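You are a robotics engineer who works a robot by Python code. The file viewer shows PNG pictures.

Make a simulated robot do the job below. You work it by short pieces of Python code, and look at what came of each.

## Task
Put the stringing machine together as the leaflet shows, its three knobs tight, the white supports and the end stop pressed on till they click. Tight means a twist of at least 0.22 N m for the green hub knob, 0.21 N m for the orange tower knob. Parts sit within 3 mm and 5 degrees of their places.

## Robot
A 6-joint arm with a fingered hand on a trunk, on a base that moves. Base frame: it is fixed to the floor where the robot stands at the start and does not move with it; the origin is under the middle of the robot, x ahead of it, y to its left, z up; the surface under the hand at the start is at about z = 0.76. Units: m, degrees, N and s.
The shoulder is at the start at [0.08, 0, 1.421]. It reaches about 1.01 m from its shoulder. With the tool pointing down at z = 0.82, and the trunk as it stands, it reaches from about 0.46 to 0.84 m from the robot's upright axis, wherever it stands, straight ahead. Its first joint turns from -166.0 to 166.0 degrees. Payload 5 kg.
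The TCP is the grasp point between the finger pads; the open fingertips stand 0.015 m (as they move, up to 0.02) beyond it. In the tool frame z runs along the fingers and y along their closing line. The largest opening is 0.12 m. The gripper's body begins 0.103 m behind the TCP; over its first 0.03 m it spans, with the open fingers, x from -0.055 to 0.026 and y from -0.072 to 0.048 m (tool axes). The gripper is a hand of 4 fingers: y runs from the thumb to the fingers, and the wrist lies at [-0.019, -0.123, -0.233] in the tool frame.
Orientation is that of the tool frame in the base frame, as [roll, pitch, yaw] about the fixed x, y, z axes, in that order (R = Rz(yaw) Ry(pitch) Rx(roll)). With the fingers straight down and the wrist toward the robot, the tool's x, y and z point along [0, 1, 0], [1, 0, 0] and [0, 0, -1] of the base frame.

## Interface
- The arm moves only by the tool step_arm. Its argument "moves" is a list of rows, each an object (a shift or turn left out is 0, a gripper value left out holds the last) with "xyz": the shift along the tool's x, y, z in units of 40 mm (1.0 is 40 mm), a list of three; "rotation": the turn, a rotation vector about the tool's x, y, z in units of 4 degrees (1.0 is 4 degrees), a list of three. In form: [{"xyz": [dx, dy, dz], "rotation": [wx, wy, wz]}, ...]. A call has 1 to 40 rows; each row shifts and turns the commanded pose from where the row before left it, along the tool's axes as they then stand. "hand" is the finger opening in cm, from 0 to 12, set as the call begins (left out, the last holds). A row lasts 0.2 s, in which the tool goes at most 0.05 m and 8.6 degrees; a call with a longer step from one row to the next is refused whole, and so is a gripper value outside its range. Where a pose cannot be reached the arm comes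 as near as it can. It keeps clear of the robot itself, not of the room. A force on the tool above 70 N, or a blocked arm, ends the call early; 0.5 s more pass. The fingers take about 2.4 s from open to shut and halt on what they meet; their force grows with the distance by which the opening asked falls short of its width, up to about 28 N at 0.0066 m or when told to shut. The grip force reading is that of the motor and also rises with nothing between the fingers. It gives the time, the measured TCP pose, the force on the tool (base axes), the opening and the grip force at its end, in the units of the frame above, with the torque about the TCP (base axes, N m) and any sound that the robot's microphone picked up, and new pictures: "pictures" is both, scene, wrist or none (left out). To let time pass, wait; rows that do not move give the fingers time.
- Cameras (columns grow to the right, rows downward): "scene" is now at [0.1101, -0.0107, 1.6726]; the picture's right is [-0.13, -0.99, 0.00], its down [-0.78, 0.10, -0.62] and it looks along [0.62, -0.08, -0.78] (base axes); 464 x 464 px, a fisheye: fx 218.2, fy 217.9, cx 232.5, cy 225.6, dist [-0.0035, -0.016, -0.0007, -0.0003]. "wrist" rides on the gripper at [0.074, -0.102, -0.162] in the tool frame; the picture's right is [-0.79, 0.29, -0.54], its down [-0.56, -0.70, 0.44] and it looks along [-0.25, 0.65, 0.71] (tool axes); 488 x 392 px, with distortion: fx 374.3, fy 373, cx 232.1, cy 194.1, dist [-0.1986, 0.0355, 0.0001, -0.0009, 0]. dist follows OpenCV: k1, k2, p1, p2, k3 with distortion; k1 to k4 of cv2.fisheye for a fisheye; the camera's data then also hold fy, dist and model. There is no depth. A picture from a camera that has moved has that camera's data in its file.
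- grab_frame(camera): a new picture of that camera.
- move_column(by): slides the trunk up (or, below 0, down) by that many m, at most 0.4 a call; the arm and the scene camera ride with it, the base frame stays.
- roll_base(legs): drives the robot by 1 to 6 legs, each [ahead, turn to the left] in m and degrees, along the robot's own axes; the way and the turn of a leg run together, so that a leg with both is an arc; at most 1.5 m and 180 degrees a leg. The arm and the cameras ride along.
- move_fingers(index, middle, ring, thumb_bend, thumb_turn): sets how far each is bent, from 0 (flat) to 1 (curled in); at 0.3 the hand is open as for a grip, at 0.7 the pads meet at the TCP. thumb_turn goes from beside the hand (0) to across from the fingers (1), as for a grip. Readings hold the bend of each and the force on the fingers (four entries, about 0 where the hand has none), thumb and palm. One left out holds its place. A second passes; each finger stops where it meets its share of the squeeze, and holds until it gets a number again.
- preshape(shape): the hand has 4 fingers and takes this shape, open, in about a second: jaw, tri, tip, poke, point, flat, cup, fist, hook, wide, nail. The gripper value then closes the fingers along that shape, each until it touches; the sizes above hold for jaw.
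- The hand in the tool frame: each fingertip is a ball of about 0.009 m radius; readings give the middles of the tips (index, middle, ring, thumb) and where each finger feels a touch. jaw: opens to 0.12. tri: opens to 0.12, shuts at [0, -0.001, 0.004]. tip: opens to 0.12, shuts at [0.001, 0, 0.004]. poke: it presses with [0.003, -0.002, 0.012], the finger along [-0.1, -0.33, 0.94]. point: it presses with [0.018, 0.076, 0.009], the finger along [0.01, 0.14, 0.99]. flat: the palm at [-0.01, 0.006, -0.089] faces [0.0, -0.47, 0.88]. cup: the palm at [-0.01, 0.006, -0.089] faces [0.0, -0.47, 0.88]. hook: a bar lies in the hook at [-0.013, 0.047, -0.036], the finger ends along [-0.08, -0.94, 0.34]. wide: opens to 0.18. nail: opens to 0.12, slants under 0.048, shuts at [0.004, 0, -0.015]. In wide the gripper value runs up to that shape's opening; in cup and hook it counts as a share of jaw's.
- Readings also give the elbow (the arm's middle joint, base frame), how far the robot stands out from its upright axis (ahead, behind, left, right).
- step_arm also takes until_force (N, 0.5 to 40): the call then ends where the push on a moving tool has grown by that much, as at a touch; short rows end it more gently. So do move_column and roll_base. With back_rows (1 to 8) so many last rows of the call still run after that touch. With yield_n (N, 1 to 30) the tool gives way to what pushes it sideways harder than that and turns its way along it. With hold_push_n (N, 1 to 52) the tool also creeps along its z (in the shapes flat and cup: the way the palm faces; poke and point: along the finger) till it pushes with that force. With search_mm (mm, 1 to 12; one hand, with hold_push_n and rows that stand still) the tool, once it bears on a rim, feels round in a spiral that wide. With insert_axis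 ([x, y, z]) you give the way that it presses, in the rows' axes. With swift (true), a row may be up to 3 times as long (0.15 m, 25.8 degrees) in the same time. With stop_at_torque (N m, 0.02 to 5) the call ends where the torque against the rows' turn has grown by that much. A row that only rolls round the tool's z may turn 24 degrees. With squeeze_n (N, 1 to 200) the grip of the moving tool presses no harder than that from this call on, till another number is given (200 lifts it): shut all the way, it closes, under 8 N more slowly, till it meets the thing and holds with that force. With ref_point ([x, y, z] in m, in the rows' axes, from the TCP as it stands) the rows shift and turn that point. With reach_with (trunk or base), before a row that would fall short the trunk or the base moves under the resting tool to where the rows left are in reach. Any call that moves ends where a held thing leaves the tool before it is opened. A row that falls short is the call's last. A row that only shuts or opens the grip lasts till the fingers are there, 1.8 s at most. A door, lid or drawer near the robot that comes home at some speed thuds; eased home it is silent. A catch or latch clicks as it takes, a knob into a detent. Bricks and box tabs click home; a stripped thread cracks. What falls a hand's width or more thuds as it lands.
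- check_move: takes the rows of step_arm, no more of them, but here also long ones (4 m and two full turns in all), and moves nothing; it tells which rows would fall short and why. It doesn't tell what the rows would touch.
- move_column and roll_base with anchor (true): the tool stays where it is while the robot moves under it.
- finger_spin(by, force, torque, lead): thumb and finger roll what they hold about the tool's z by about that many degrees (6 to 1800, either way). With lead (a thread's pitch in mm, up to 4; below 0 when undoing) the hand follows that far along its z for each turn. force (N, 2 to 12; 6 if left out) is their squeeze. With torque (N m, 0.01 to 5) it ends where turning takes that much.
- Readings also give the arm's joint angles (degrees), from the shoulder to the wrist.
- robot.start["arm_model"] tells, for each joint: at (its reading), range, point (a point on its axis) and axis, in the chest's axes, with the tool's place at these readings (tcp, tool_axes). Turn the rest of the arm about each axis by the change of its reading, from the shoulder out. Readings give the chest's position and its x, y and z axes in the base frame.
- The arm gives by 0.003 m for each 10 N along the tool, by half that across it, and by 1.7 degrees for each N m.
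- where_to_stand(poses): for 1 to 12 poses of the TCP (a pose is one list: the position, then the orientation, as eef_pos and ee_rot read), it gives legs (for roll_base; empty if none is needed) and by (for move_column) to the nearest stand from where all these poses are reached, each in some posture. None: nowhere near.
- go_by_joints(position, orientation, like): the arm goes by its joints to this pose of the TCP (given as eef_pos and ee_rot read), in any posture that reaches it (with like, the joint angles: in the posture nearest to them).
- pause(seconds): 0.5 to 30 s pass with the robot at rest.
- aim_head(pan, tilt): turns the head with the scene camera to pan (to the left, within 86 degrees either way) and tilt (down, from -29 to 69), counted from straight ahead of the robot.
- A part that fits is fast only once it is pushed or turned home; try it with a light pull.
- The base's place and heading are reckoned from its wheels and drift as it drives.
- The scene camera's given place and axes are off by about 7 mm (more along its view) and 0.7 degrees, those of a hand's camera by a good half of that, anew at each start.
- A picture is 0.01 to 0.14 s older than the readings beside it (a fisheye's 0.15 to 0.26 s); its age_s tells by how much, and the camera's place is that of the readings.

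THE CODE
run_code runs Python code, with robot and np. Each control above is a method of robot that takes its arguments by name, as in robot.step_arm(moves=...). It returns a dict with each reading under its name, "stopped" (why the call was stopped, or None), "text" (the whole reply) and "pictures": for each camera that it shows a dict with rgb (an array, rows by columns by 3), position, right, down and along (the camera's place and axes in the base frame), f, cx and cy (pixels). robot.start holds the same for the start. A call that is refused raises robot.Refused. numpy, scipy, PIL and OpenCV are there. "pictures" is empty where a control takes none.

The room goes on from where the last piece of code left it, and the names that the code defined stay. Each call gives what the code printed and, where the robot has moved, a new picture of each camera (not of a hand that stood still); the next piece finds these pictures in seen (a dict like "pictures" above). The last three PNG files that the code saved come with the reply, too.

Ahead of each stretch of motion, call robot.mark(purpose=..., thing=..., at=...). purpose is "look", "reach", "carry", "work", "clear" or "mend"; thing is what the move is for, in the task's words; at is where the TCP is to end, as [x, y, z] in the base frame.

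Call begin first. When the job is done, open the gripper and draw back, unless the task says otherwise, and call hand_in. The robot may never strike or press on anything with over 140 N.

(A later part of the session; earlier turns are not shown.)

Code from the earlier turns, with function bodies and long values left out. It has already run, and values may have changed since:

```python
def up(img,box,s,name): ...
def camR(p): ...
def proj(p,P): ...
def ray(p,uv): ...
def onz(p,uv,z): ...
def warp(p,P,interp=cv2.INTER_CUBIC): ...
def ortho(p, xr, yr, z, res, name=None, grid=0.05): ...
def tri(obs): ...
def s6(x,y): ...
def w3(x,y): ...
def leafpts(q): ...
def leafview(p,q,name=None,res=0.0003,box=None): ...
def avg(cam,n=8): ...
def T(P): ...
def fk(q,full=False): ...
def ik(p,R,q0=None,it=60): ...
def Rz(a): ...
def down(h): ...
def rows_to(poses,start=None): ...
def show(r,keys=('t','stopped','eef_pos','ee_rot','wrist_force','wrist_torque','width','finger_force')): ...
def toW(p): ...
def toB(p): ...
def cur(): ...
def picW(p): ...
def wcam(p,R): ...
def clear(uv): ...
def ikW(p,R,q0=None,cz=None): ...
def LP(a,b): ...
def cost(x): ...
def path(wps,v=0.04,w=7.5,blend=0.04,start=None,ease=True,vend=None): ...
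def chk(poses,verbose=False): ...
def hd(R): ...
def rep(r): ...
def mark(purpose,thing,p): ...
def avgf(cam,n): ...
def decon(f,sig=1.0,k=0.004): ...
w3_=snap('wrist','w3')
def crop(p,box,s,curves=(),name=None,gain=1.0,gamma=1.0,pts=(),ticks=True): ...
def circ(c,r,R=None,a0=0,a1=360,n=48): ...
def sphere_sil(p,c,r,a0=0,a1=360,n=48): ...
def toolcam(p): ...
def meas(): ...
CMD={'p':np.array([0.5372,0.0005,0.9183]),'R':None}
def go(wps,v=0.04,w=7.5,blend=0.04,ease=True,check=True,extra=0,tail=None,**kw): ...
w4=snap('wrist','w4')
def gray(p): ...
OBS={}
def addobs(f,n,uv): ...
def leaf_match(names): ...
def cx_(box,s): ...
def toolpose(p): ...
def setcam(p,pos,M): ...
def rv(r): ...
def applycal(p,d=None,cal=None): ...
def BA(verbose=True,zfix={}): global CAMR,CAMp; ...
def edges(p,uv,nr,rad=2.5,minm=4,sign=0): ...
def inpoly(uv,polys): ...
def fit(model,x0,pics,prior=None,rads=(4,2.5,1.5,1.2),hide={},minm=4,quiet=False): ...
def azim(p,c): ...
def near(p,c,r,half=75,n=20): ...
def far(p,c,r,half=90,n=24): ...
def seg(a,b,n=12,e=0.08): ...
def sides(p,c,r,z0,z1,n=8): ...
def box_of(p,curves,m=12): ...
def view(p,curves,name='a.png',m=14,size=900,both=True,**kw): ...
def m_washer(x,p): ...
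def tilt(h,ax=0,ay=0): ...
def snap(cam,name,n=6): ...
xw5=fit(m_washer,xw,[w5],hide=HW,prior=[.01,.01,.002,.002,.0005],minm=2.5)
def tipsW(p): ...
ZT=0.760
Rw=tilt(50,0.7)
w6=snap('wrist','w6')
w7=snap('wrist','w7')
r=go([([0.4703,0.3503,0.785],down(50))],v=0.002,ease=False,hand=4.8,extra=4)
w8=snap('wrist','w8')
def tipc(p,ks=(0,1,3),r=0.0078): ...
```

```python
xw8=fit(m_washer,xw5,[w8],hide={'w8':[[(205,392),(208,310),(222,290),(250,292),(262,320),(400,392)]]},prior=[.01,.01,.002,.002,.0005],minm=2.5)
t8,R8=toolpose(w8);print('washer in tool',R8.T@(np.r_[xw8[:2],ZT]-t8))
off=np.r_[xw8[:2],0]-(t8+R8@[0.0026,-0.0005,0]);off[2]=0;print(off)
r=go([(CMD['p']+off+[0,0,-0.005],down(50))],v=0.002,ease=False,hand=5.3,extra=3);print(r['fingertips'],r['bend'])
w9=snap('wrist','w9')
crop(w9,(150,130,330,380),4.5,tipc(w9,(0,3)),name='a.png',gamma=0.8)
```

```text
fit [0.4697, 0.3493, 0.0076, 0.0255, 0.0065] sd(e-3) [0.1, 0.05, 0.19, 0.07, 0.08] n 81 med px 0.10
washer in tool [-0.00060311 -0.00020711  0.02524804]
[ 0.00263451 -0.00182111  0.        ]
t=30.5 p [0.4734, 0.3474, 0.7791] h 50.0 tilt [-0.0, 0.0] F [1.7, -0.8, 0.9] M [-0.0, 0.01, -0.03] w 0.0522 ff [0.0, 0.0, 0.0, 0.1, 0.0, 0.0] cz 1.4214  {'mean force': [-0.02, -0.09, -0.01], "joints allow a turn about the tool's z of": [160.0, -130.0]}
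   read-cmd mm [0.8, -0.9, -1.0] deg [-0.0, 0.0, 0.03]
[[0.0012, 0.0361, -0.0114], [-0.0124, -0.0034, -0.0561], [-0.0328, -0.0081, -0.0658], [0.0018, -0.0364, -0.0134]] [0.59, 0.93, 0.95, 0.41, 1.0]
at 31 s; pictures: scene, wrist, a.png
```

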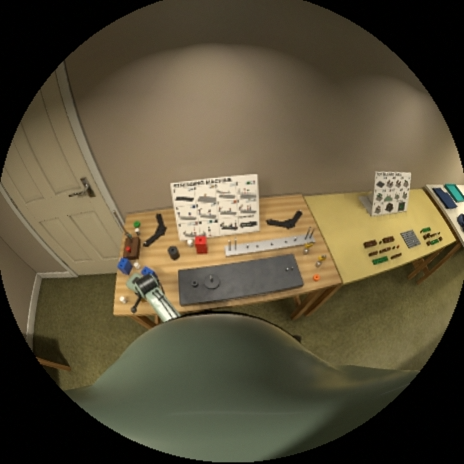

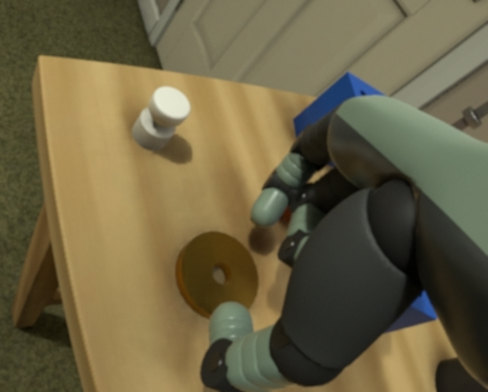

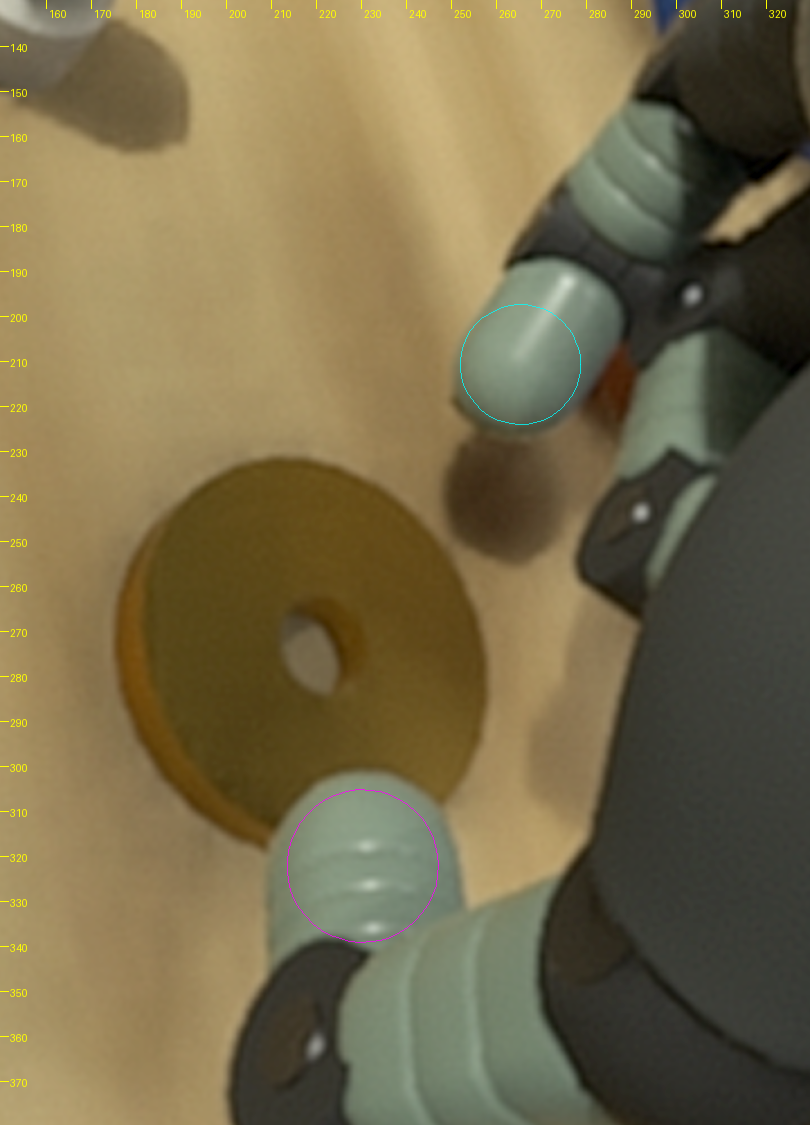

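```python
r=go([(CMD['p']+[-0.001,0.0005,-0.024],down(50))],v=0.003,ease=False,until_force=3)
print(r['fingertips'])
def hold(n=5,**kw):
    r=rep(robot.step_arm(moves=[{'xyz':[0,0,0]}]*n,**kw))
    if any(k in kw for k in('hold_push_n','yield_n','search_mm')) or r.get('stopped'): CMD['p'],CMD['R']=cur()
    return r
r=hold(8,hand=4.8,hold_push_n=4,squeeze_n=5);print(r['fingertips'])
w10=snap('wrist','w10')
crop(w10,(170,150,330,380),4.5,tipc(w10,(0,3)),name='a.png',gamma=0.8)
```

```text
t=33.0 p [0.4721, 0.3485, 0.7602] h 50.0 tilt [0.1, -0.1] F [-0.1, 0.3, 1.7] M [0.04, -0.01, 0.0] w 0.0527 ff [1.4, 0.1, 0.1, 0.1, 0.0, 0.0] cz 1.4214 STOP:stopped in row 9: the force on the tool changed by as much as was asked; the commanded pose now lies on the row's line, as far along as the tool got {'touch': [[0.0051, 0.0328, 0.0005], None, None, None], "joints allow a turn about the tool's z of": [150.0, -110.0], 'stopped in row 9': "the force on the tool changed by as much as was asked; the commanded pose now lies on the row's line, as far along as the tool got"}
[[0.0019, 0.036, -0.0109], [-0.0124, -0.0034, -0.0561], [-0.0328, -0.0081, -0.0658], [0.0024, -0.0351, -0.0124]]
t=35.3 p [0.4721, 0.3492, 0.755] h 49.9 tilt [0.3, -0.3] F [-1.3, -1.4, 4.9] M [0.06, -0.05, 0.02] w 0.0459 ff [4.7, 0.0, 0.1, 0.0, 2.6, 0.0] cz 1.4211  {'mean force': [-0.8, -0.58, 2.17], 'touch': [[0.0051, 0.0272, -0.0078], None, None, [0.0016, -0.0251, -0.0131]], "joints allow a turn about the tool's z of": [140.0, -110.0]}
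[[0.0028, 0.0321, -0.0149], [-0.0116, -0.0041, -0.0589], [-0.0332, -0.0069, -0.0679], [0.0017, -0.0336, -0.0166]]
at 35 s; pictures: scene, wrist, a.png
```

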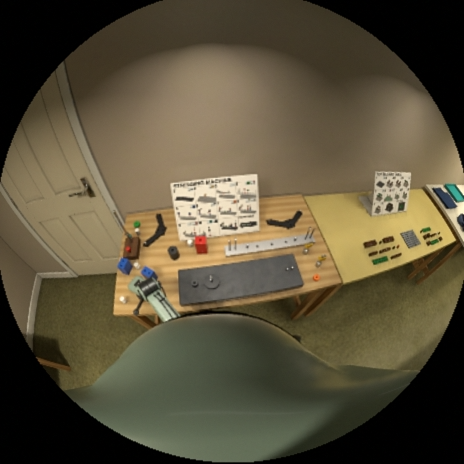

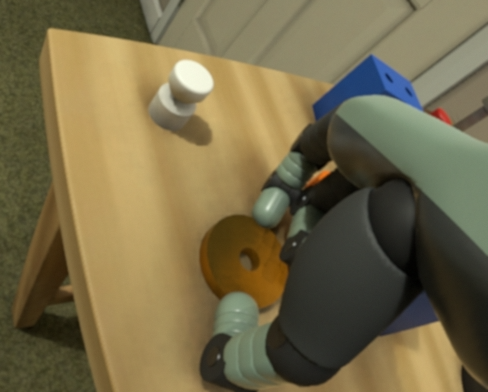

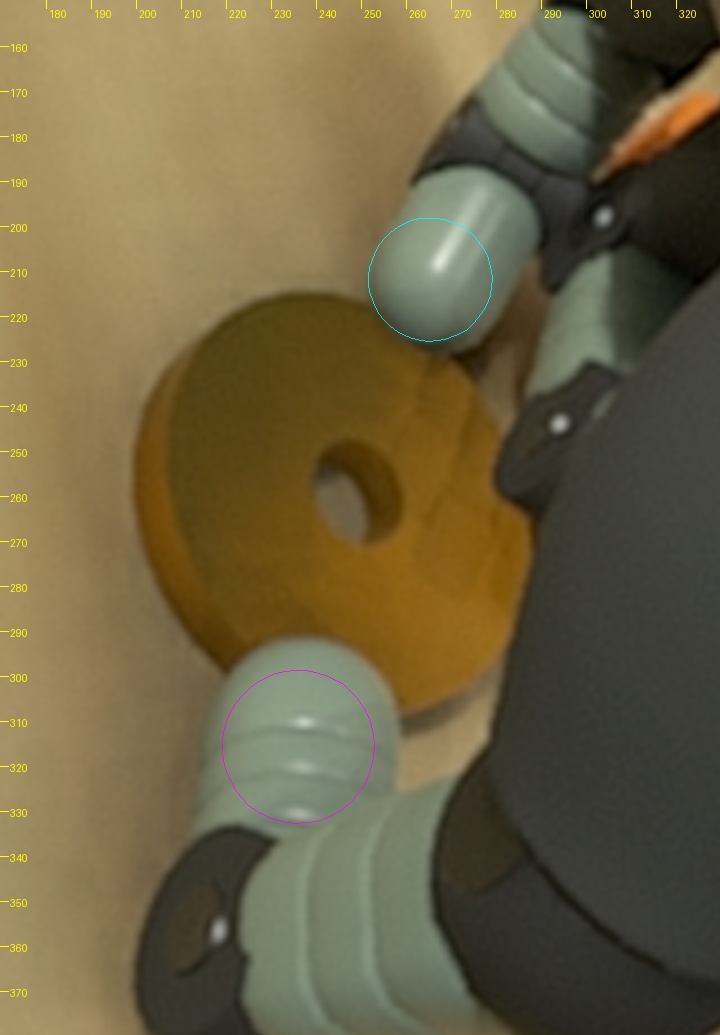

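```python
HD={'w10':[[(205,392),(212,305),(222,290),(250,289),(262,305),(262,320),(400,392)],[(248,200),(248,222),(262,233),(278,236),(277,258),(286,275),(280,300),(275,320),(400,320),(400,200)]]}
x10=fit(m_washer,xw8,[w10],hide=HD,prior=[.01,.01,.002,.002,.0005],minm=2.5)
t,R=toolpose(w10);print('washer in tool',R.T@(np.r_[x10[:2],ZT]-t))
r=rep(robot.step_arm(moves=[{'rotation':[-0.16,0,0]}]*2+[{'xyz':[0,0,0]}]*3,hand=0,squeeze_n=5,hold_push_n=5));CMD['p'],CMD['R']=cur()
print(r['fingertips'])
r=go([(CMD['p']+[0,0,0.010],None)],v=0.004,ease=False,extra=3)
print(r['fingertips'],r['finger_force'])
w11=snap('wrist','w11')
crop(w11,(170,150,330,380),4.5,tipc(w11,(0,3)),name='a.png',gamma=0.8)
```

```text
fit [0.4708, 0.3503, 0.0076, 0.0255, 0.0064] sd(e-3) [0.09, 0.05, 0.14, 0.07, 0.06] n 65 med px 0.10
washer in tool [ 0.00235249 -0.00011305 -0.00544025]
t=36.5 p [0.4721, 0.3492, 0.7545] h 50.0 tilt [0.7, -0.6] F [-0.7, -0.7, 5.1] M [-0.01, 0.03, 0.01] w 0.045 ff [4.4, 0.0, 0.0, 0.0, 5.8, 0.0] cz 1.421  {'mean force': [-0.92, -0.03, 4.2], 'touch': [[0.0032, 0.0253, -0.0132], None, None, [0.0014, -0.0238, -0.0124]], "joints allow a turn about the tool's z of": [150.0, -110.0]}
[[0.0028, 0.0321, -0.0149], [-0.0108, -0.0027, -0.0667], [-0.033, -0.0066, -0.0743], [0.0016, -0.0322, -0.0172]]
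t=37.8 p [0.4733, 0.3486, 0.7625] h 50.0 tilt [0.7, -0.9] F [-0.3, -0.3, -1.1] M [-0.01, -0.03, 0.0] w 0.0418 ff [3.6, 0.0, 0.0, 0.0, 3.6, 0.0] cz 1.4208  {'mean force': [-0.38, 0.01, -1.07], 'touch': [[-0.0032, 0.0261, -0.0054], None, None, [-0.0032, -0.0245, -0.0074]], "joints allow a turn about the tool's z of": [150.0, -120.0]}
   read-cmd mm [1.2, -0.6, -2.0] deg [-0.04, -0.36, 0.0]
[[0.0026, 0.0314, -0.0139], [-0.0108, -0.0027, -0.0667], [-0.0329, -0.0063, -0.076], [0.0016, -0.031, -0.0165]] 4.7
at 38 s; pictures: scene, wrist, a.png
```

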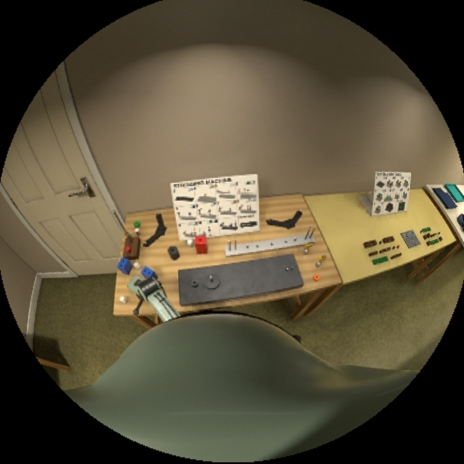

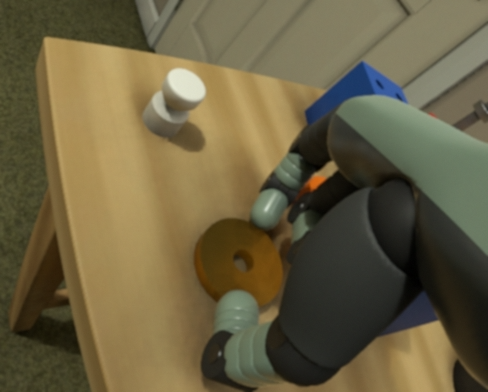

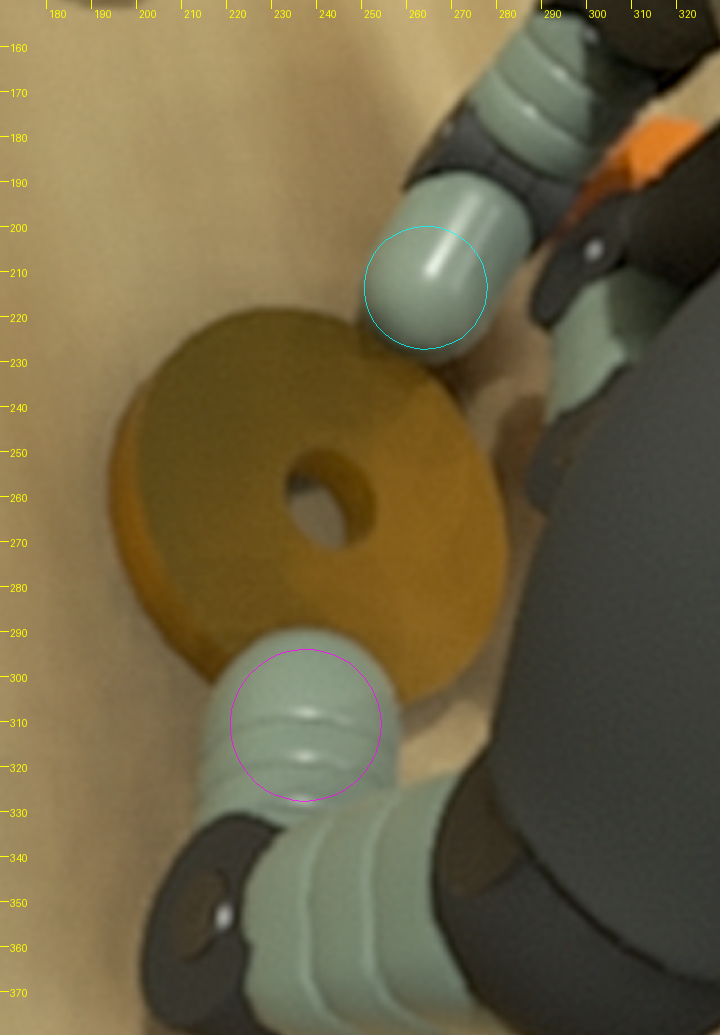

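```python
def m_washer6(x,p):
    R=rv([x[3],x[4],0]);c_=np.array(x[:3]);a=azim(p,c_)
    top=c_+R@[0,0,0.0078]
    return [circ(top,0.0255,R),circ(top,0.0064,R,n=20),circ(c_,0.0255,R,a-50,a+50,20),circ(c_,0.0064,R,a+130,a+230,8)]
HD['w11']=[[(205,392),(212,305),(222,288),(250,287),(262,303),(262,320),(400,392)],[(246,200),(246,224),(262,234),(284,236),(290,275),(400,320),(400,200)]]
x11=fit(m_washer6,[x10[0],x10[1],ZT+0.002,0,0],[w11],hide=HD,prior=[.01,.01,.005,.2,.2],minm=2.5,rads=(4,3,2,1.5,1.2))
t,R=toolpose(w11);print('washer in tool',R.T@(x11[:3]-t),'tilt',np.degrees(x11[3:]),'in tool',np.degrees(R.T@[x11[3],x11[4],0]))
view(w11,m_washer6(x11,w11),size=700,gamma=0.8)
```

```text
fit [0.4714, 0.3505, 0.7619, -0.0596, -0.0474] sd(e-3) [0.31, 0.12, 0.37, 7.26, 6.21] n 77 med px 0.11
washer in tool [0.00219772 0.00078781 0.00035751] tilt [-3.41548023 -2.71524009] in tool [ 0.87027957 -4.27492922 -0.07501729]
at 38 s; pictures: a.png
```

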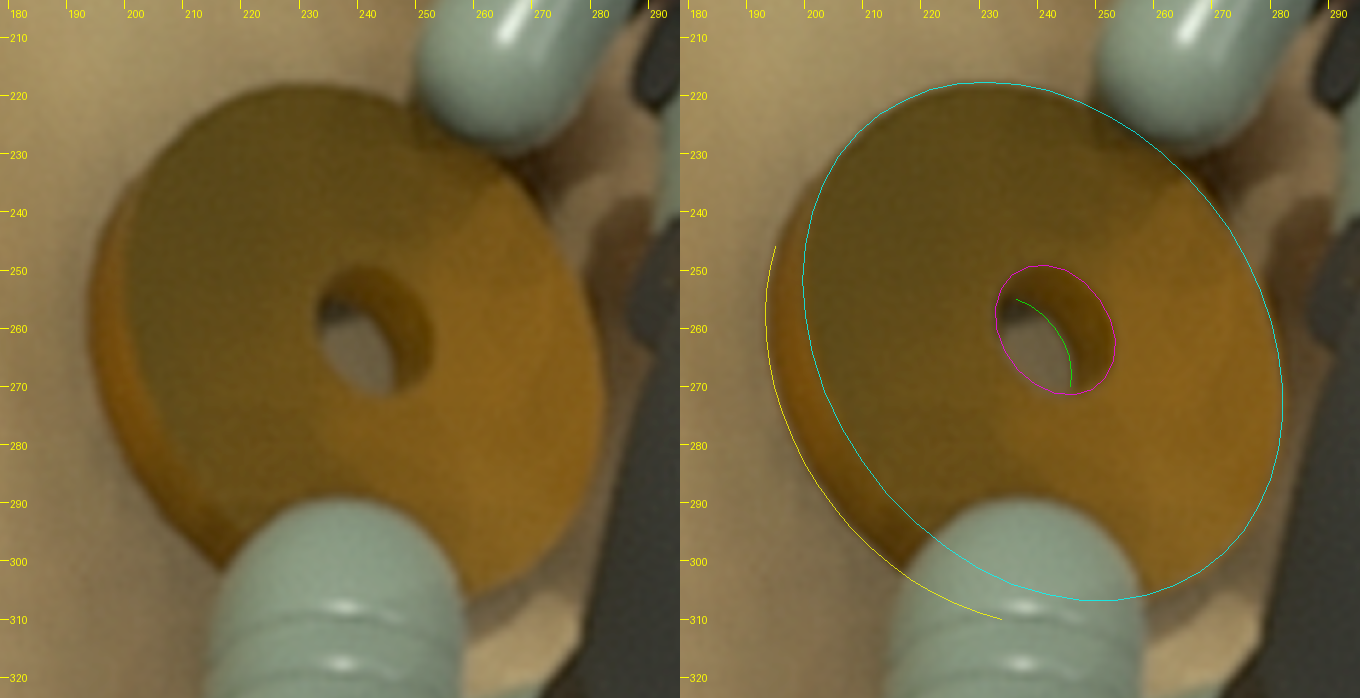

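```python
ortho(w4,(0.36,0.56),(0.22,0.54),ZT,0.0003,'a.png',grid=0.02)
ortho(w11,(0.36,0.56),(0.22,0.54),ZT,0.0003,'b.png',grid=0.02)
for h in (0,10,20): print(h,ikW([0.405,0.35,0.77],down(h)))
```

```text
0 (array([-58.54916099,   0.97211367,  93.59957071, -32.01340111,
       -75.55625287,  61.40988213]), np.float64(5.900454845130711e-06))
10 (array([-56.17091921,  -1.13144742,  95.9351409 , -27.59020428,
       -69.60509035,  50.07346312]), np.float64(1.757549150581472e-06))
20 (array([-53.25941728,  -2.69121478,  97.60718655, -21.47554139,
       -64.34219541,  37.3068705 ]), np.float64(6.451001915403325e-07))
at 38 s; pictures: a.png, b.png
```

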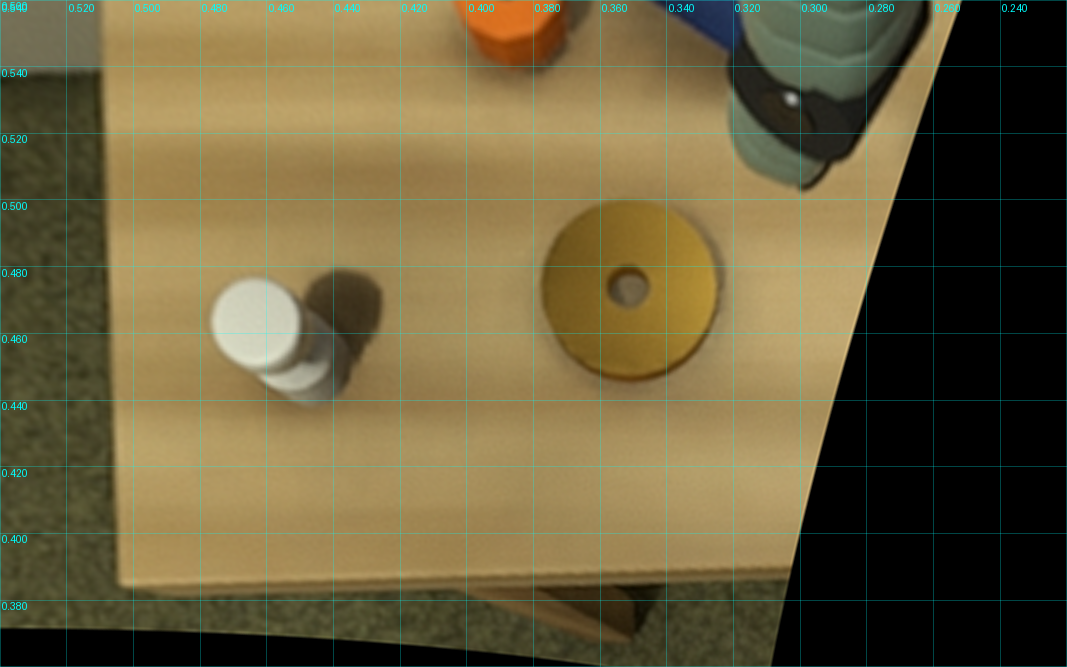

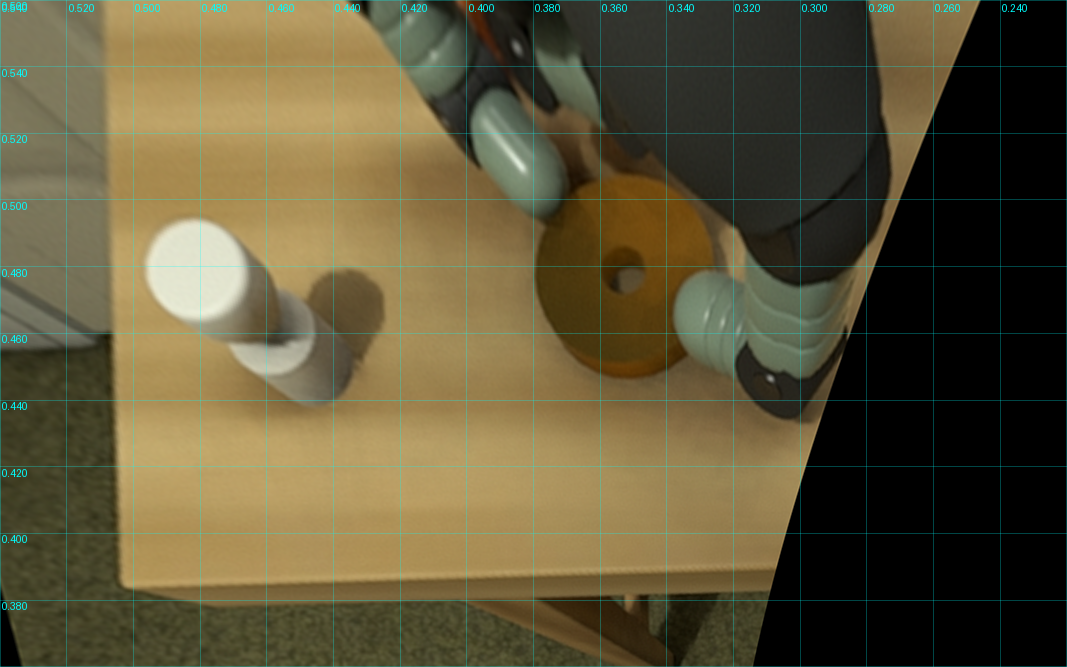

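```python
t,R=toolpose(w11);wt=R.T@(x11[:3]-t)
R1=CMD['R'];R2=Rz(-32)@R1
p1=CMD['p']+[0,0,-0.0042]
p2=np.array([0.4075,0.348,0])-R2@wt;p2[2]=p1[2]
mark('mend','washer',p2)
r=go([(p1+[-0.004,0,0],R1),(p2,R2)],v=0.008,w=4,blend=0.003)
print(r['fingertips'])
w12=snap('wrist','w12');HD['w12']=HD['w11']
x12=fit(m_washer6,[0.4075,0.348,ZT,0,0],[w12],hide=HD,prior=[.01,.01,.005,.2,.2],minm=2.5,rads=(5,3,2,1.5,1.2))
view(w12,m_washer6(x12,w12),size=700,gamma=0.8,m=30)
```

```text
t=40.4 p [0.4066, 0.3451, 0.7588] h 17.8 tilt [0.5, -1.2] F [1.4, 0.1, 4.2] M [0.0, -0.07, -0.04] w 0.0428 ff [7.1, 0.0, 0.0, 0.0, 4.4, 0.0] cz 1.4208  {'touch': [[0.0004, 0.0253, -0.0075], None, None, [-0.0027, -0.024, -0.0072]], "joints allow a turn about the tool's z of": [140.0, -200.0]}
   read-cmd mm [-0.8, -0.6, -0.9] deg [0.29, -0.26, -0.2]
[[0.0027, 0.031, -0.0147], [-0.0108, -0.0027, -0.0667], [-0.0329, -0.0063, -0.076], [0.0016, -0.031, -0.0165]]
fit [0.4071, 0.3469, 0.7594, -0.0069, -0.0141] sd(e-3) [0.34, 0.09, 0.39, 6.81, 6.17] n 72 med px 0.10
at 40 s; pictures: scene, wrist, a.png
```

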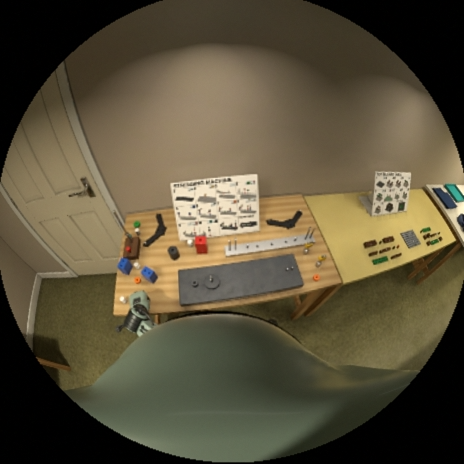

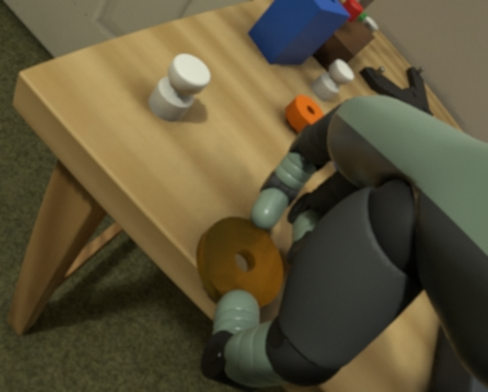

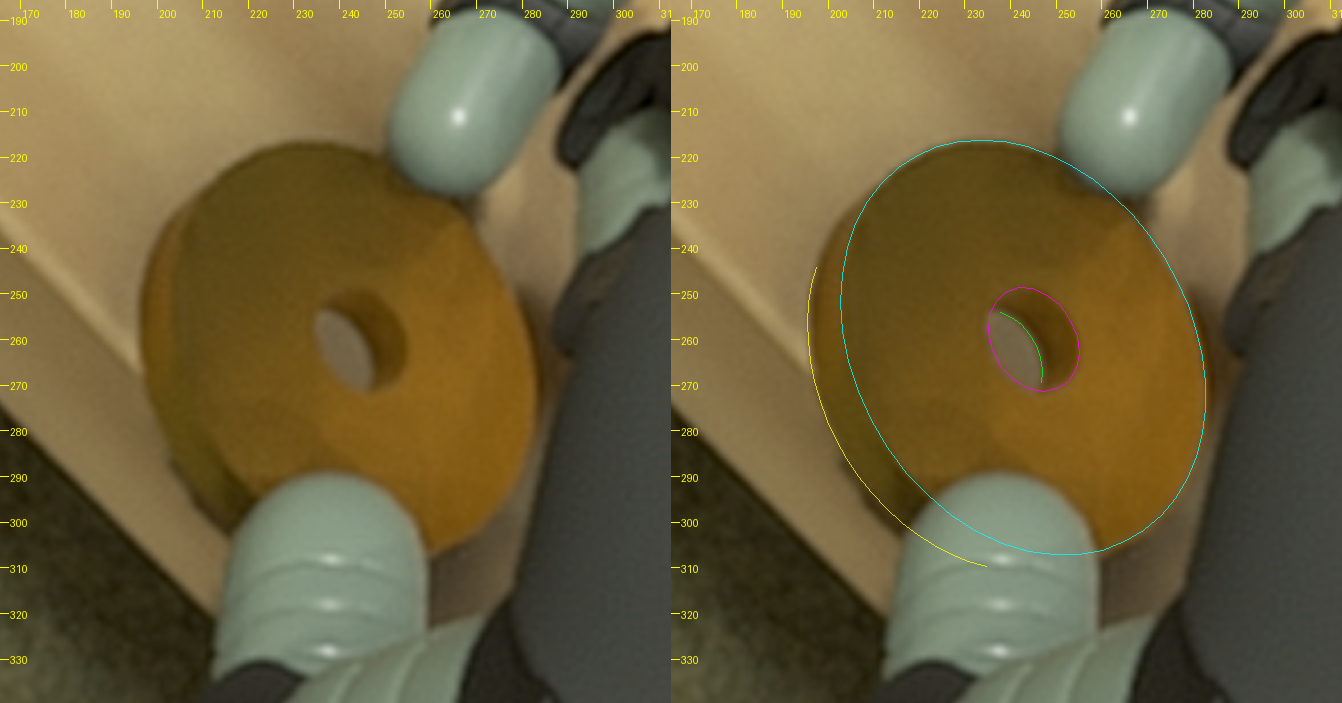

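```python
hold(2,hand=4.8)
go([(CMD['p']+[0,0,0.030],tilt(18,-2))],v=0.012,ease=False)
rep(robot.preshape(shape='tri'))
Rw=tilt(18,-5.2)
fing=np.array([0,0.0335,0.005])  # finger centres at the grip
pG=np.array([x12[0],x12[1],0])-Rw@[0,0,0.009];pG[2]=0.7705-(Rw@fing)[2]
print(pG,'thumb centre z',(pG+Rw@[0,-0.035,0.0035])[2])
r=go([(pG+[0,0,0.005],Rw)],v=0.003,ease=False,hand=6.0,extra=3);print(r['fingertips'])
r=go([(pG+[0,0,-0.006],Rw)],v=0.002,ease=False,until_force=2.5);print(r['fingertips'])
```

```text
t=42.1 p [0.4066, 0.3451, 0.7586] h 17.8 tilt [0.4, -1.2] F [-0.7, -0.2, -0.1] M [-0.03, -0.01, 0.01] w 0.0486 ff [0.0, 0.1, 0.0, 0.0, 0.0, 0.0] cz 1.4208  {'mean force': [0.35, -0.03, 0.48], "joints allow a turn about the tool's z of": [140.0, -200.0]}
t=43.2 p [0.4079, 0.3447, 0.7874] h 17.8 tilt [0.8, -1.8] F [0.3, -0.6, -0.7] M [0.02, -0.04, 0.05] w 0.0486 ff [0.0, 0.0, 0.2, 0.0, 0.1, 0.0] cz 1.4208  {"joints allow a turn about the tool's z of": [100.0, -180.0]}
   read-cmd mm [0.5, -0.9, -2.3] deg [0.19, 0.06, -0.17]
t=44.1 p [0.4082, 0.345, 0.7876] h 17.8 tilt [0.8, -1.8] F [0.2, 0.7, 0.1] M [0.03, 0.01, 0.0] w 0.1109 ff [0.0, 0.0, 0.0, 0.1, 0.0, 0.0] cz 1.4208  
[0.40636395 0.34661819 0.77244323] thumb centre z 0.765785494854376
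t=46.1 p [0.4071, 0.3464, 0.7757] h 17.8 tilt [2.0, -4.7] F [-0.1, 0.8, -0.3] M [-0.02, -0.0, -0.03] w 0.0577 ff [0.0, 0.0, 0.1, 0.0, 0.0, 0.0] cz 1.4208  {'mean force': [0.26, 0.04, 0.01], "joints allow a turn about the tool's z of": [110.0, -200.0]}
   read-cmd mm [0.8, -0.2, -1.7] deg [0.44, 0.25, -0.17]
[[0.0106, 0.0373, 0.0045], [-0.0108, 0.0367, 0.0046], [-0.0327, -0.0078, -0.067], [0.0001, -0.0388, 0.0034]]
t=47.5 p [0.4067, 0.3477, 0.771] h 17.9 tilt [2.1, -4.8] F [0.2, -0.8, 0.3] M [-0.0, -0.04, -0.04] w 0.0597 ff [0.0, 0.7, 0.0, 0.0, 0.0, 0.0] cz 1.4208 STOP:stopped in row 5: the force on the tool changed by as much as was asked; the commanded pose now lies on the row's line, as far along as the tool got {'touch': [None, [-0.017, 0.0379, 0.015], None, None], "joints allow a turn about the tool's z of": [130.0, -200.0], 'stopped in row 5': "the force on the tool changed by as much as was asked; the commanded pose now lies on the row's line, as far along as the tool got"}
[[0.0113, 0.0389, 0.0046], [-0.0108, 0.0393, 0.0045], [-0.0332, -0.0084, -0.0647], [0.0003, -0.0398, 0.0036]]
at 48 s; pictures: scene, wrist
```

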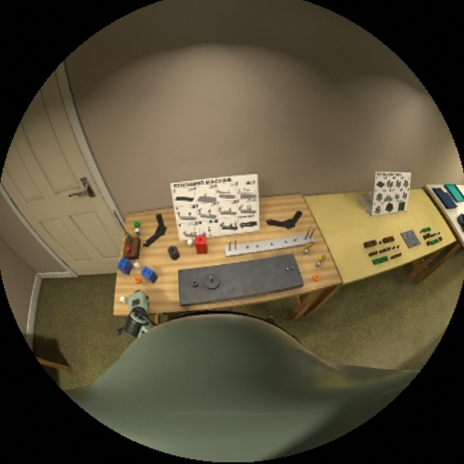

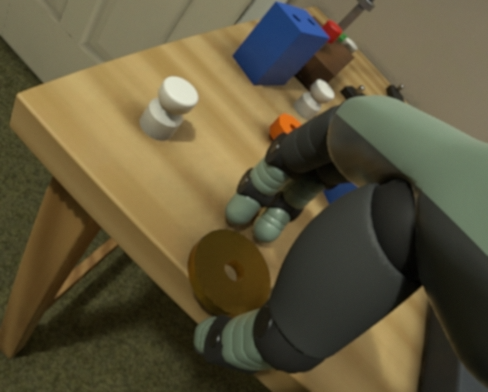

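```python
w13=snap('wrist','w13')
r=hold(8,hand=0,squeeze_n=14,hold_push_n=4);print(r['fingertips'],r['finger_force'])
def cang(r):
    o=[]
    for tp,tc in zip(r['fingertips'],r['touch']):
        if tc is not None: d=np.array(tc)-tp;o.append((round(np.linalg.norm(d)*1e3,1),round(np.degrees(np.arcsin(-(cur()[1]@d)[2]/np.linalg.norm(d))),0)))
    return o
print(cang(r))
```

```text
t=50.3 p [0.4068, 0.348, 0.771] h 18.0 tilt [1.7, -5.1] F [-0.1, 0.2, 4.3] M [0.02, -0.13, 0.03] w 0.0435 ff [7.5, 8.6, 0.0, 0.1, 13.0, 0.0] cz 1.4213  {'mean force': [-0.14, -0.39, 3.97], 'touch': [[0.0101, 0.0246, 0.0068], [-0.0104, 0.0237, 0.0084], None, [0.0001, -0.025, 0.0037]], "joints allow a turn about the tool's z of": [130.0, -200.0]}
[[0.0101, 0.0299, 0.0038], [-0.0109, 0.0288, 0.0039], [-0.0332, -0.0048, -0.0785], [0.0, -0.032, 0.0035]] 13.9
[(np.float64(6.1), np.float64(35.0)), (np.float64(6.8), np.float64(47.0)), (np.float64(7.0), np.float64(-4.0))]
at 50 s; pictures: scene, wrist
```

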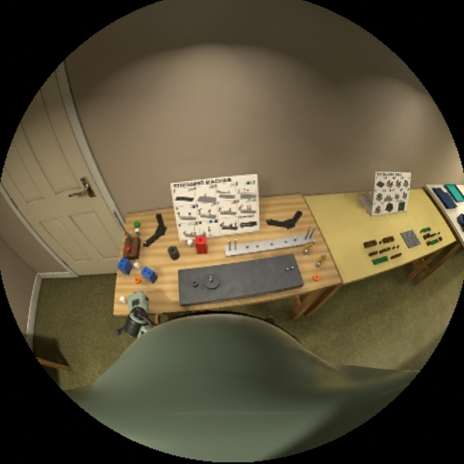

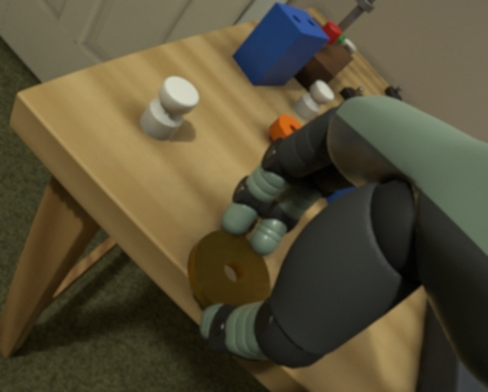

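```python
r=go([(CMD['p']+[0.001,0,0.009],None)],v=0.003,ease=False,extra=4);print(r['fingertips'],r['finger_force']);print(cang(r))
w14=snap('wrist','w14')
HD['w14']=[[(195,392),(197,312),(212,300),(262,296),(275,260),(400,392)],[(216,200),(218,232),(240,240),(250,256),(272,258),(300,230),(300,200)]]
x14=fit(m_washer6,[0.408,0.3475,ZT+0.007,0,0],[w14],hide=HD,prior=[.01,.01,.005,.2,.2],minm=2.5,rads=(5,3,2,1.5,1.2))
view(w14,m_washer6(x14,w14),size=700,gamma=0.8,m=30)
```

```text
t=52.0 p [0.4073, 0.3466, 0.7796] h 18.0 tilt [1.7, -5.1] F [0.6, 1.0, -0.9] M [0.0, -0.03, -0.03] w 0.0383 ff [4.7, 8.2, 0.0, 0.0, 11.6, 0.0] cz 1.4208  {'mean force': [-0.03, 0.27, -1.0], 'touch': [[0.0101, 0.0263, 0.0141], [-0.0056, 0.026, 0.0149], None, [-0.0001, -0.0222, 0.0052]], "joints allow a turn about the tool's z of": [110.0, -190.0]}
   read-cmd mm [-0.5, -1.4, -0.4] deg [-0.0, 0.0, 0.0]
[[0.0119, 0.0262, 0.0044], [-0.0106, 0.0294, 0.0048], [-0.0332, -0.0048, -0.0785], [-0.0002, -0.0289, 0.0034]] 14.2
[(np.float64(9.9), np.float64(78.0)), (np.float64(11.8), np.float64(62.0)), (np.float64(6.9), np.float64(10.0))]
fit [0.4068, 0.3488, 0.7676, -0.0124, 0.1035] sd(e-3) [0.93, 0.14, 0.99, 9.21, 11.64] n 47 med px 0.26
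at 52 s; pictures: scene, wrist, a.png
```

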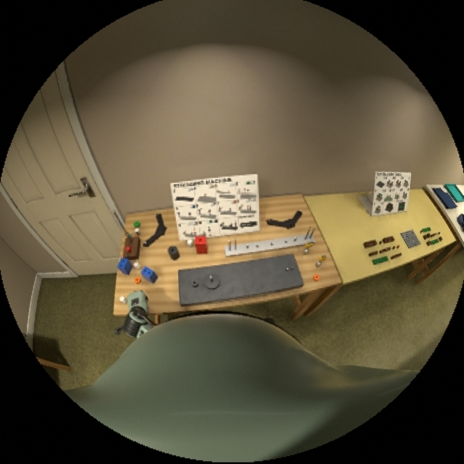

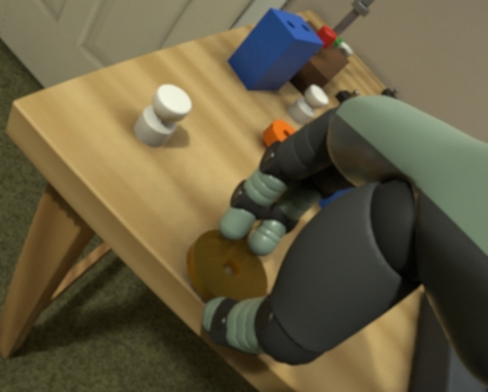

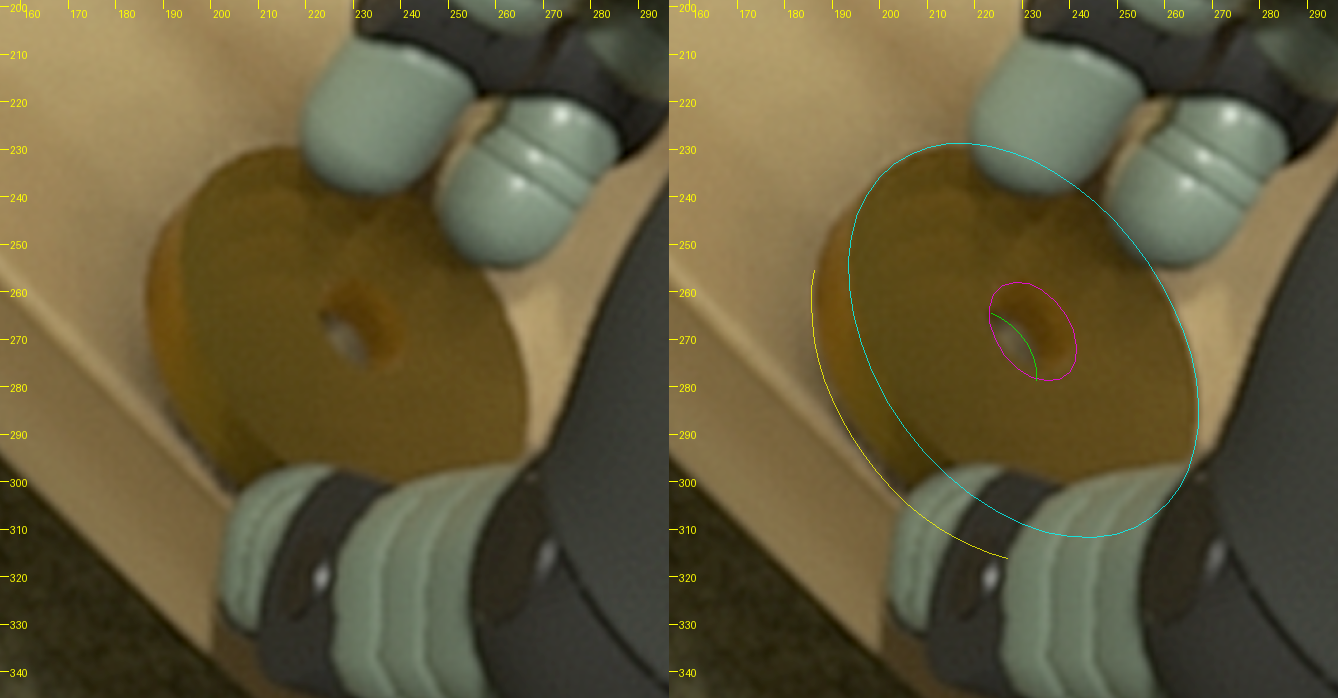

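```python
t,R=toolpose(w14);wt=R.T@(x14[:3]-t);print(wt)
Rn=rv([0,-0.10,0])@CMD['R']
cw=CMD['p']+CMD['R']@wt
r=go([(cw+[0.004,0,0.008]-Rn@wt,Rn),(cw+[0.022,0,0.012]-Rn@wt,Rn)],v=0.005,w=2,blend=0.004,extra=4);print(r['fingertips'],r['finger_force'])
w15=snap('wrist','w15',10)
HD['w15']=[[(198,392),(199,312),(212,294),(262,293),(272,260),(400,392)],[(216,200),(217,236),(230,243),(245,243),(250,256),(272,258),(300,230),(300,200)]]
t,R=toolpose(w15);c0=t+R@wt
x15=fit(m_washer6,[*c0,0,0],[w15],hide=HD,prior=[.01,.01,.005,.2,.2],minm=1.8,rads=(4,3,2,1.5,1.2))
print('in tool',R.T@(x15[:3]-t),np.degrees(x15[3:]))
view(w15,m_washer6(x15,w15),size=700,gamma=0.8,m=30)
```

```text
[ 0.00204649 -0.00106657  0.01188149]
t=54.7 p [0.4267, 0.3472, 0.7908] h 18.1 tilt [1.8, -10.5] F [0.2, 0.5, -1.6] M [-0.01, 0.05, 0.01] w 0.0388 ff [3.7, 8.7, 0.0, 0.0, 11.6, 0.0] cz 1.4208  {'mean force': [-0.41, 0.01, -1.15], 'touch': [[0.0085, 0.0263, 0.0148], [-0.0064, 0.0266, 0.0146], None, [-0.0005, -0.0221, 0.0048]], "joints allow a turn about the tool's z of": [120.0, -190.0]}
   read-cmd mm [-1.7, -0.4, -1.1] deg [0.18, 0.32, -0.12]
[[0.0103, 0.025, 0.0032], [-0.0119, 0.0289, 0.005], [-0.0332, -0.0048, -0.0785], [-0.0002, -0.0289, 0.0034]] 14.5
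fit [0.4302, 0.3485, 0.7774, -0.0699, 0.034] sd(e-3) [0.94, 0.11, 0.84, 7.31, 9.23] n 51 med px 0.14
in tool [0.00062187 0.00020148 0.01376179] [-4.00246045  1.94773654]
at 55 s; pictures: scene, wrist, a.png
```

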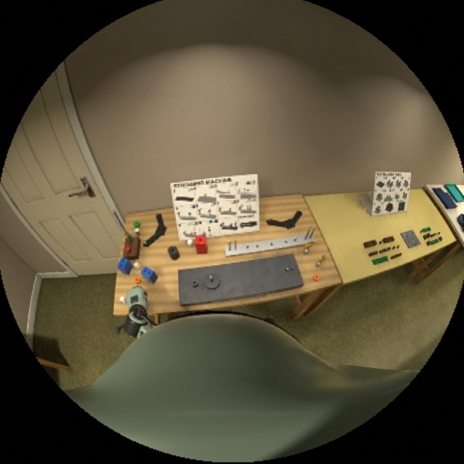

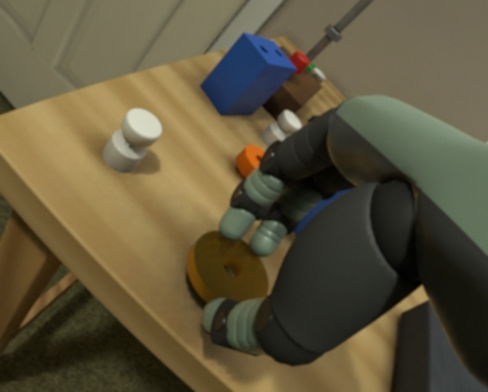

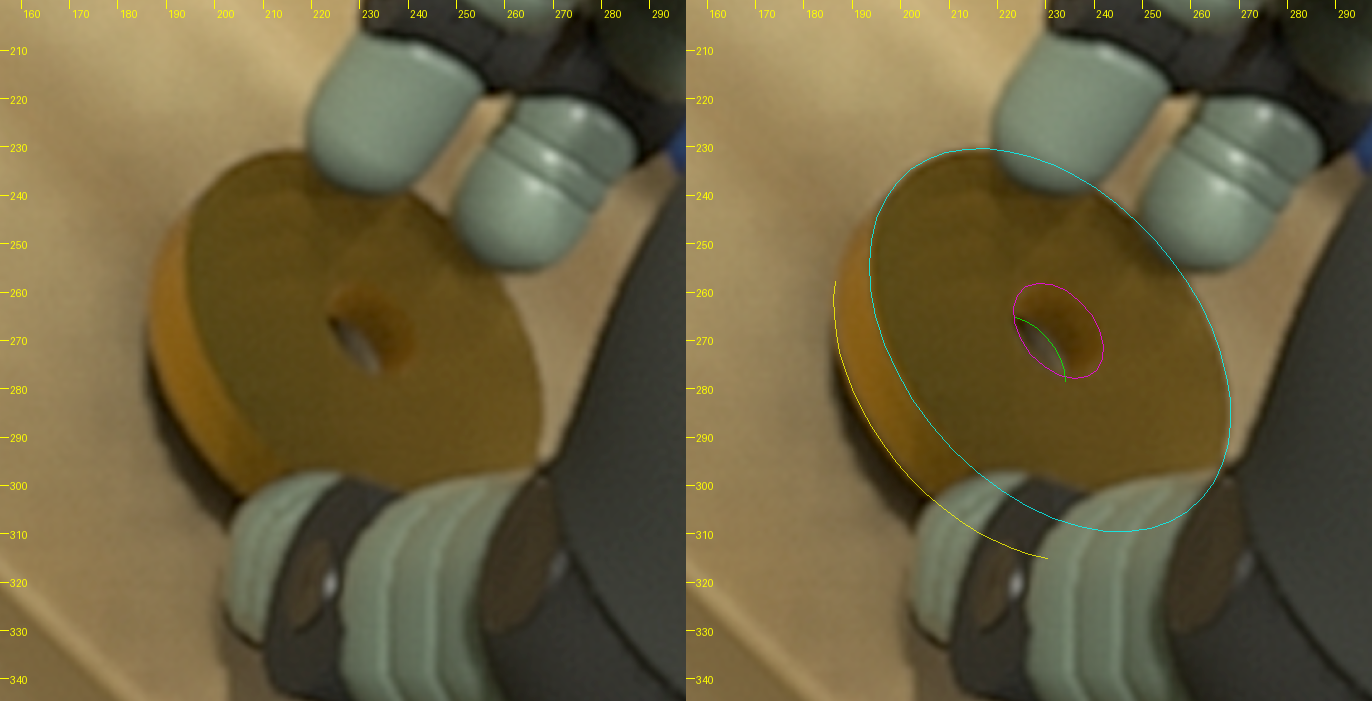

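```python
t,R=toolpose(w15);wt=R.T@(x15[:3]-t);wn=R.T@(rv([x15[3],x15[4],0])@[0,0,1]);print(wt,wn)
def level(n_tool,h):
    """tool rotation with heading h such that the tool-frame vector n_tool points up"""
    R=down(h);n=R@n_tool;ax=np.cross(n,[0,0,1.]);s=np.linalg.norm(ax)
    return (rv(ax/s*np.arctan2(s,n[2])) if s>1e-9 else np.eye(3))@R
print(onz(w3_,OBS['hubtop']['w3'],0.85),onz(w3_,OBS['hubtop']['w3'],0.84))
def chkmove(wps,**kw):
    st=(CMD['p'],CMD['R']);poses=path(wps,start=st,**kw)
    rows=rows_to(poses,st)
    print(len(rows),chk(poses),robot.check_move(moves=rows[:40])['text'].split('\n')[0][:260])
for h in (5,20,35):
    Rh=level(wn,h)
    chkmove([(np.array([0.45,0.3,0.87])-Rh@wt,Rh),(np.array([0.5,0.025,0.89])-Rh@wt,Rh),(np.array([0.5,0.025,0.80])-Rh@wt,Rh)])
crop(w15,(380,270,488,392),7,name='a.png',gamma=0.7)
```

```text
[0.00062187 0.00020148 0.01376179] [ 0.02961445  0.2375757  -0.97091749]
[0.50497707 0.02153177 0.85      ] [0.50838865 0.01945035 0.84      ]
14 {'err': np.float64(0.0), 'q': [4.0, -19.0, 113.0, 12.0, -45.0, -13.0], 'elbow_minx': np.float64(-0.016), 'elbow_minz': np.float64(1.012), 'jump': np.float64(10.2)} would fall short: row 7, 8, 9, 10, 11, 12, 13, 14 (row 7: the arm would meet the robot's body; short by 0.023 m and 0.0 degrees; the last pose is in reach with the trunk moved by 0.1 m; with reach_with the robot looks for a place from which the rows are in rea
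14 {'err': np.float64(0.0), 'q': [13.0, -16.0, 111.0, 33.0, -55.0, -42.0], 'elbow_minx': np.float64(-0.007), 'elbow_minz': np.float64(1.012), 'jump': np.float64(9.8)} would fall short: row 6, 7, 8, 9, 10, 11, 12, 13, 14 (row 6: the arm would meet the robot's body; short by 0.014 m and 0.0 degrees; another posture of the arm reaches the last pose; with reach_with the robot looks for a place from which the rows are in reach)
14 {'err': np.float64(0.0), 'q': [19.0, -10.0, 106.0, 43.0, -68.0, -60.0], 'elbow_minx': np.float64(0.014), 'elbow_minz': np.float64(1.012), 'jump': np.float64(15.6)} every row is in reach
at 55 s; pictures: scene, wrist, a.png
```

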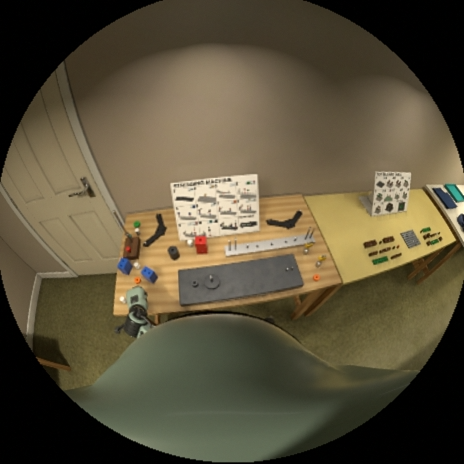

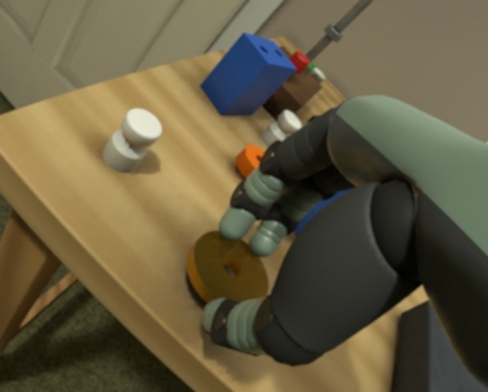

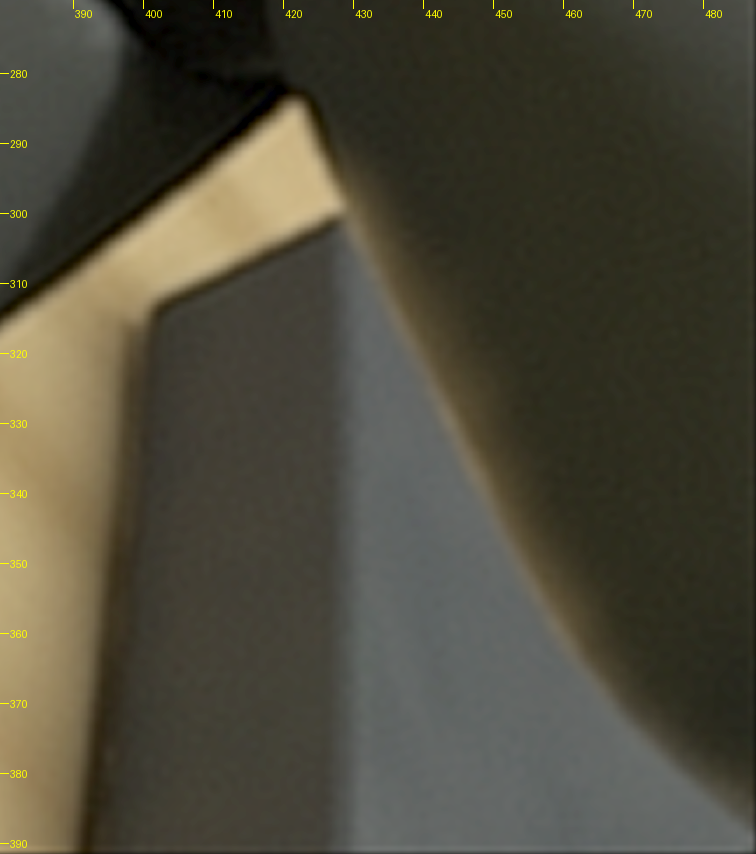

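```python
Rh=level(wn,40)
mark('carry','washer',np.array([0.505,0.021,0.805])-Rh@wt)
pw=np.array([0.508,0.018,0.905])
print(proj(wcam(pw-Rh@wt,Rh),[[0.505,0.0215,0.85],[0.505,0.0215,0.80],[0.505,0.097,0.81]]))
r=go([(np.array([0.44,0.33,0.84])-CMD['R']@wt,CMD['R']),(np.array([0.49,0.17,0.905])-Rh@wt,level(wn,35)),(pw-Rh@wt,Rh)],v=0.028,blend=0.05,extra=2)
w16=snap('wrist','w16',10)
crop(w16,(60,180,300,392),5,name='a.png',gamma=0.7)
```

```text
[[172.99841342 310.7076291 ]
 [142.02665579 337.51885756]
 [104.70510733 247.68893233]]
t=59.0 p [0.5049, 0.0128, 0.9174] h 39.8 tilt [10.1, -9.7] F [-0.6, 0.6, -0.8] M [0.02, -0.01, -0.04] w 0.0371 ff [1.9, 9.3, 0.1, 0.0, 10.6, 0.0] cz 1.4208  {'mean force': [-0.27, 0.04, -1.24], 'touch': [[0.0096, 0.0255, 0.0145], [-0.0074, 0.0257, 0.0145], None, [-0.0011, -0.0224, 0.0051]], "joints allow a turn about the tool's z of": [120.0, -50.0]}
   read-cmd mm [-1.1, -2.2, -0.9] deg [-0.05, -0.24, -0.08]
at 59 s; pictures: scene, wrist, a.png
```

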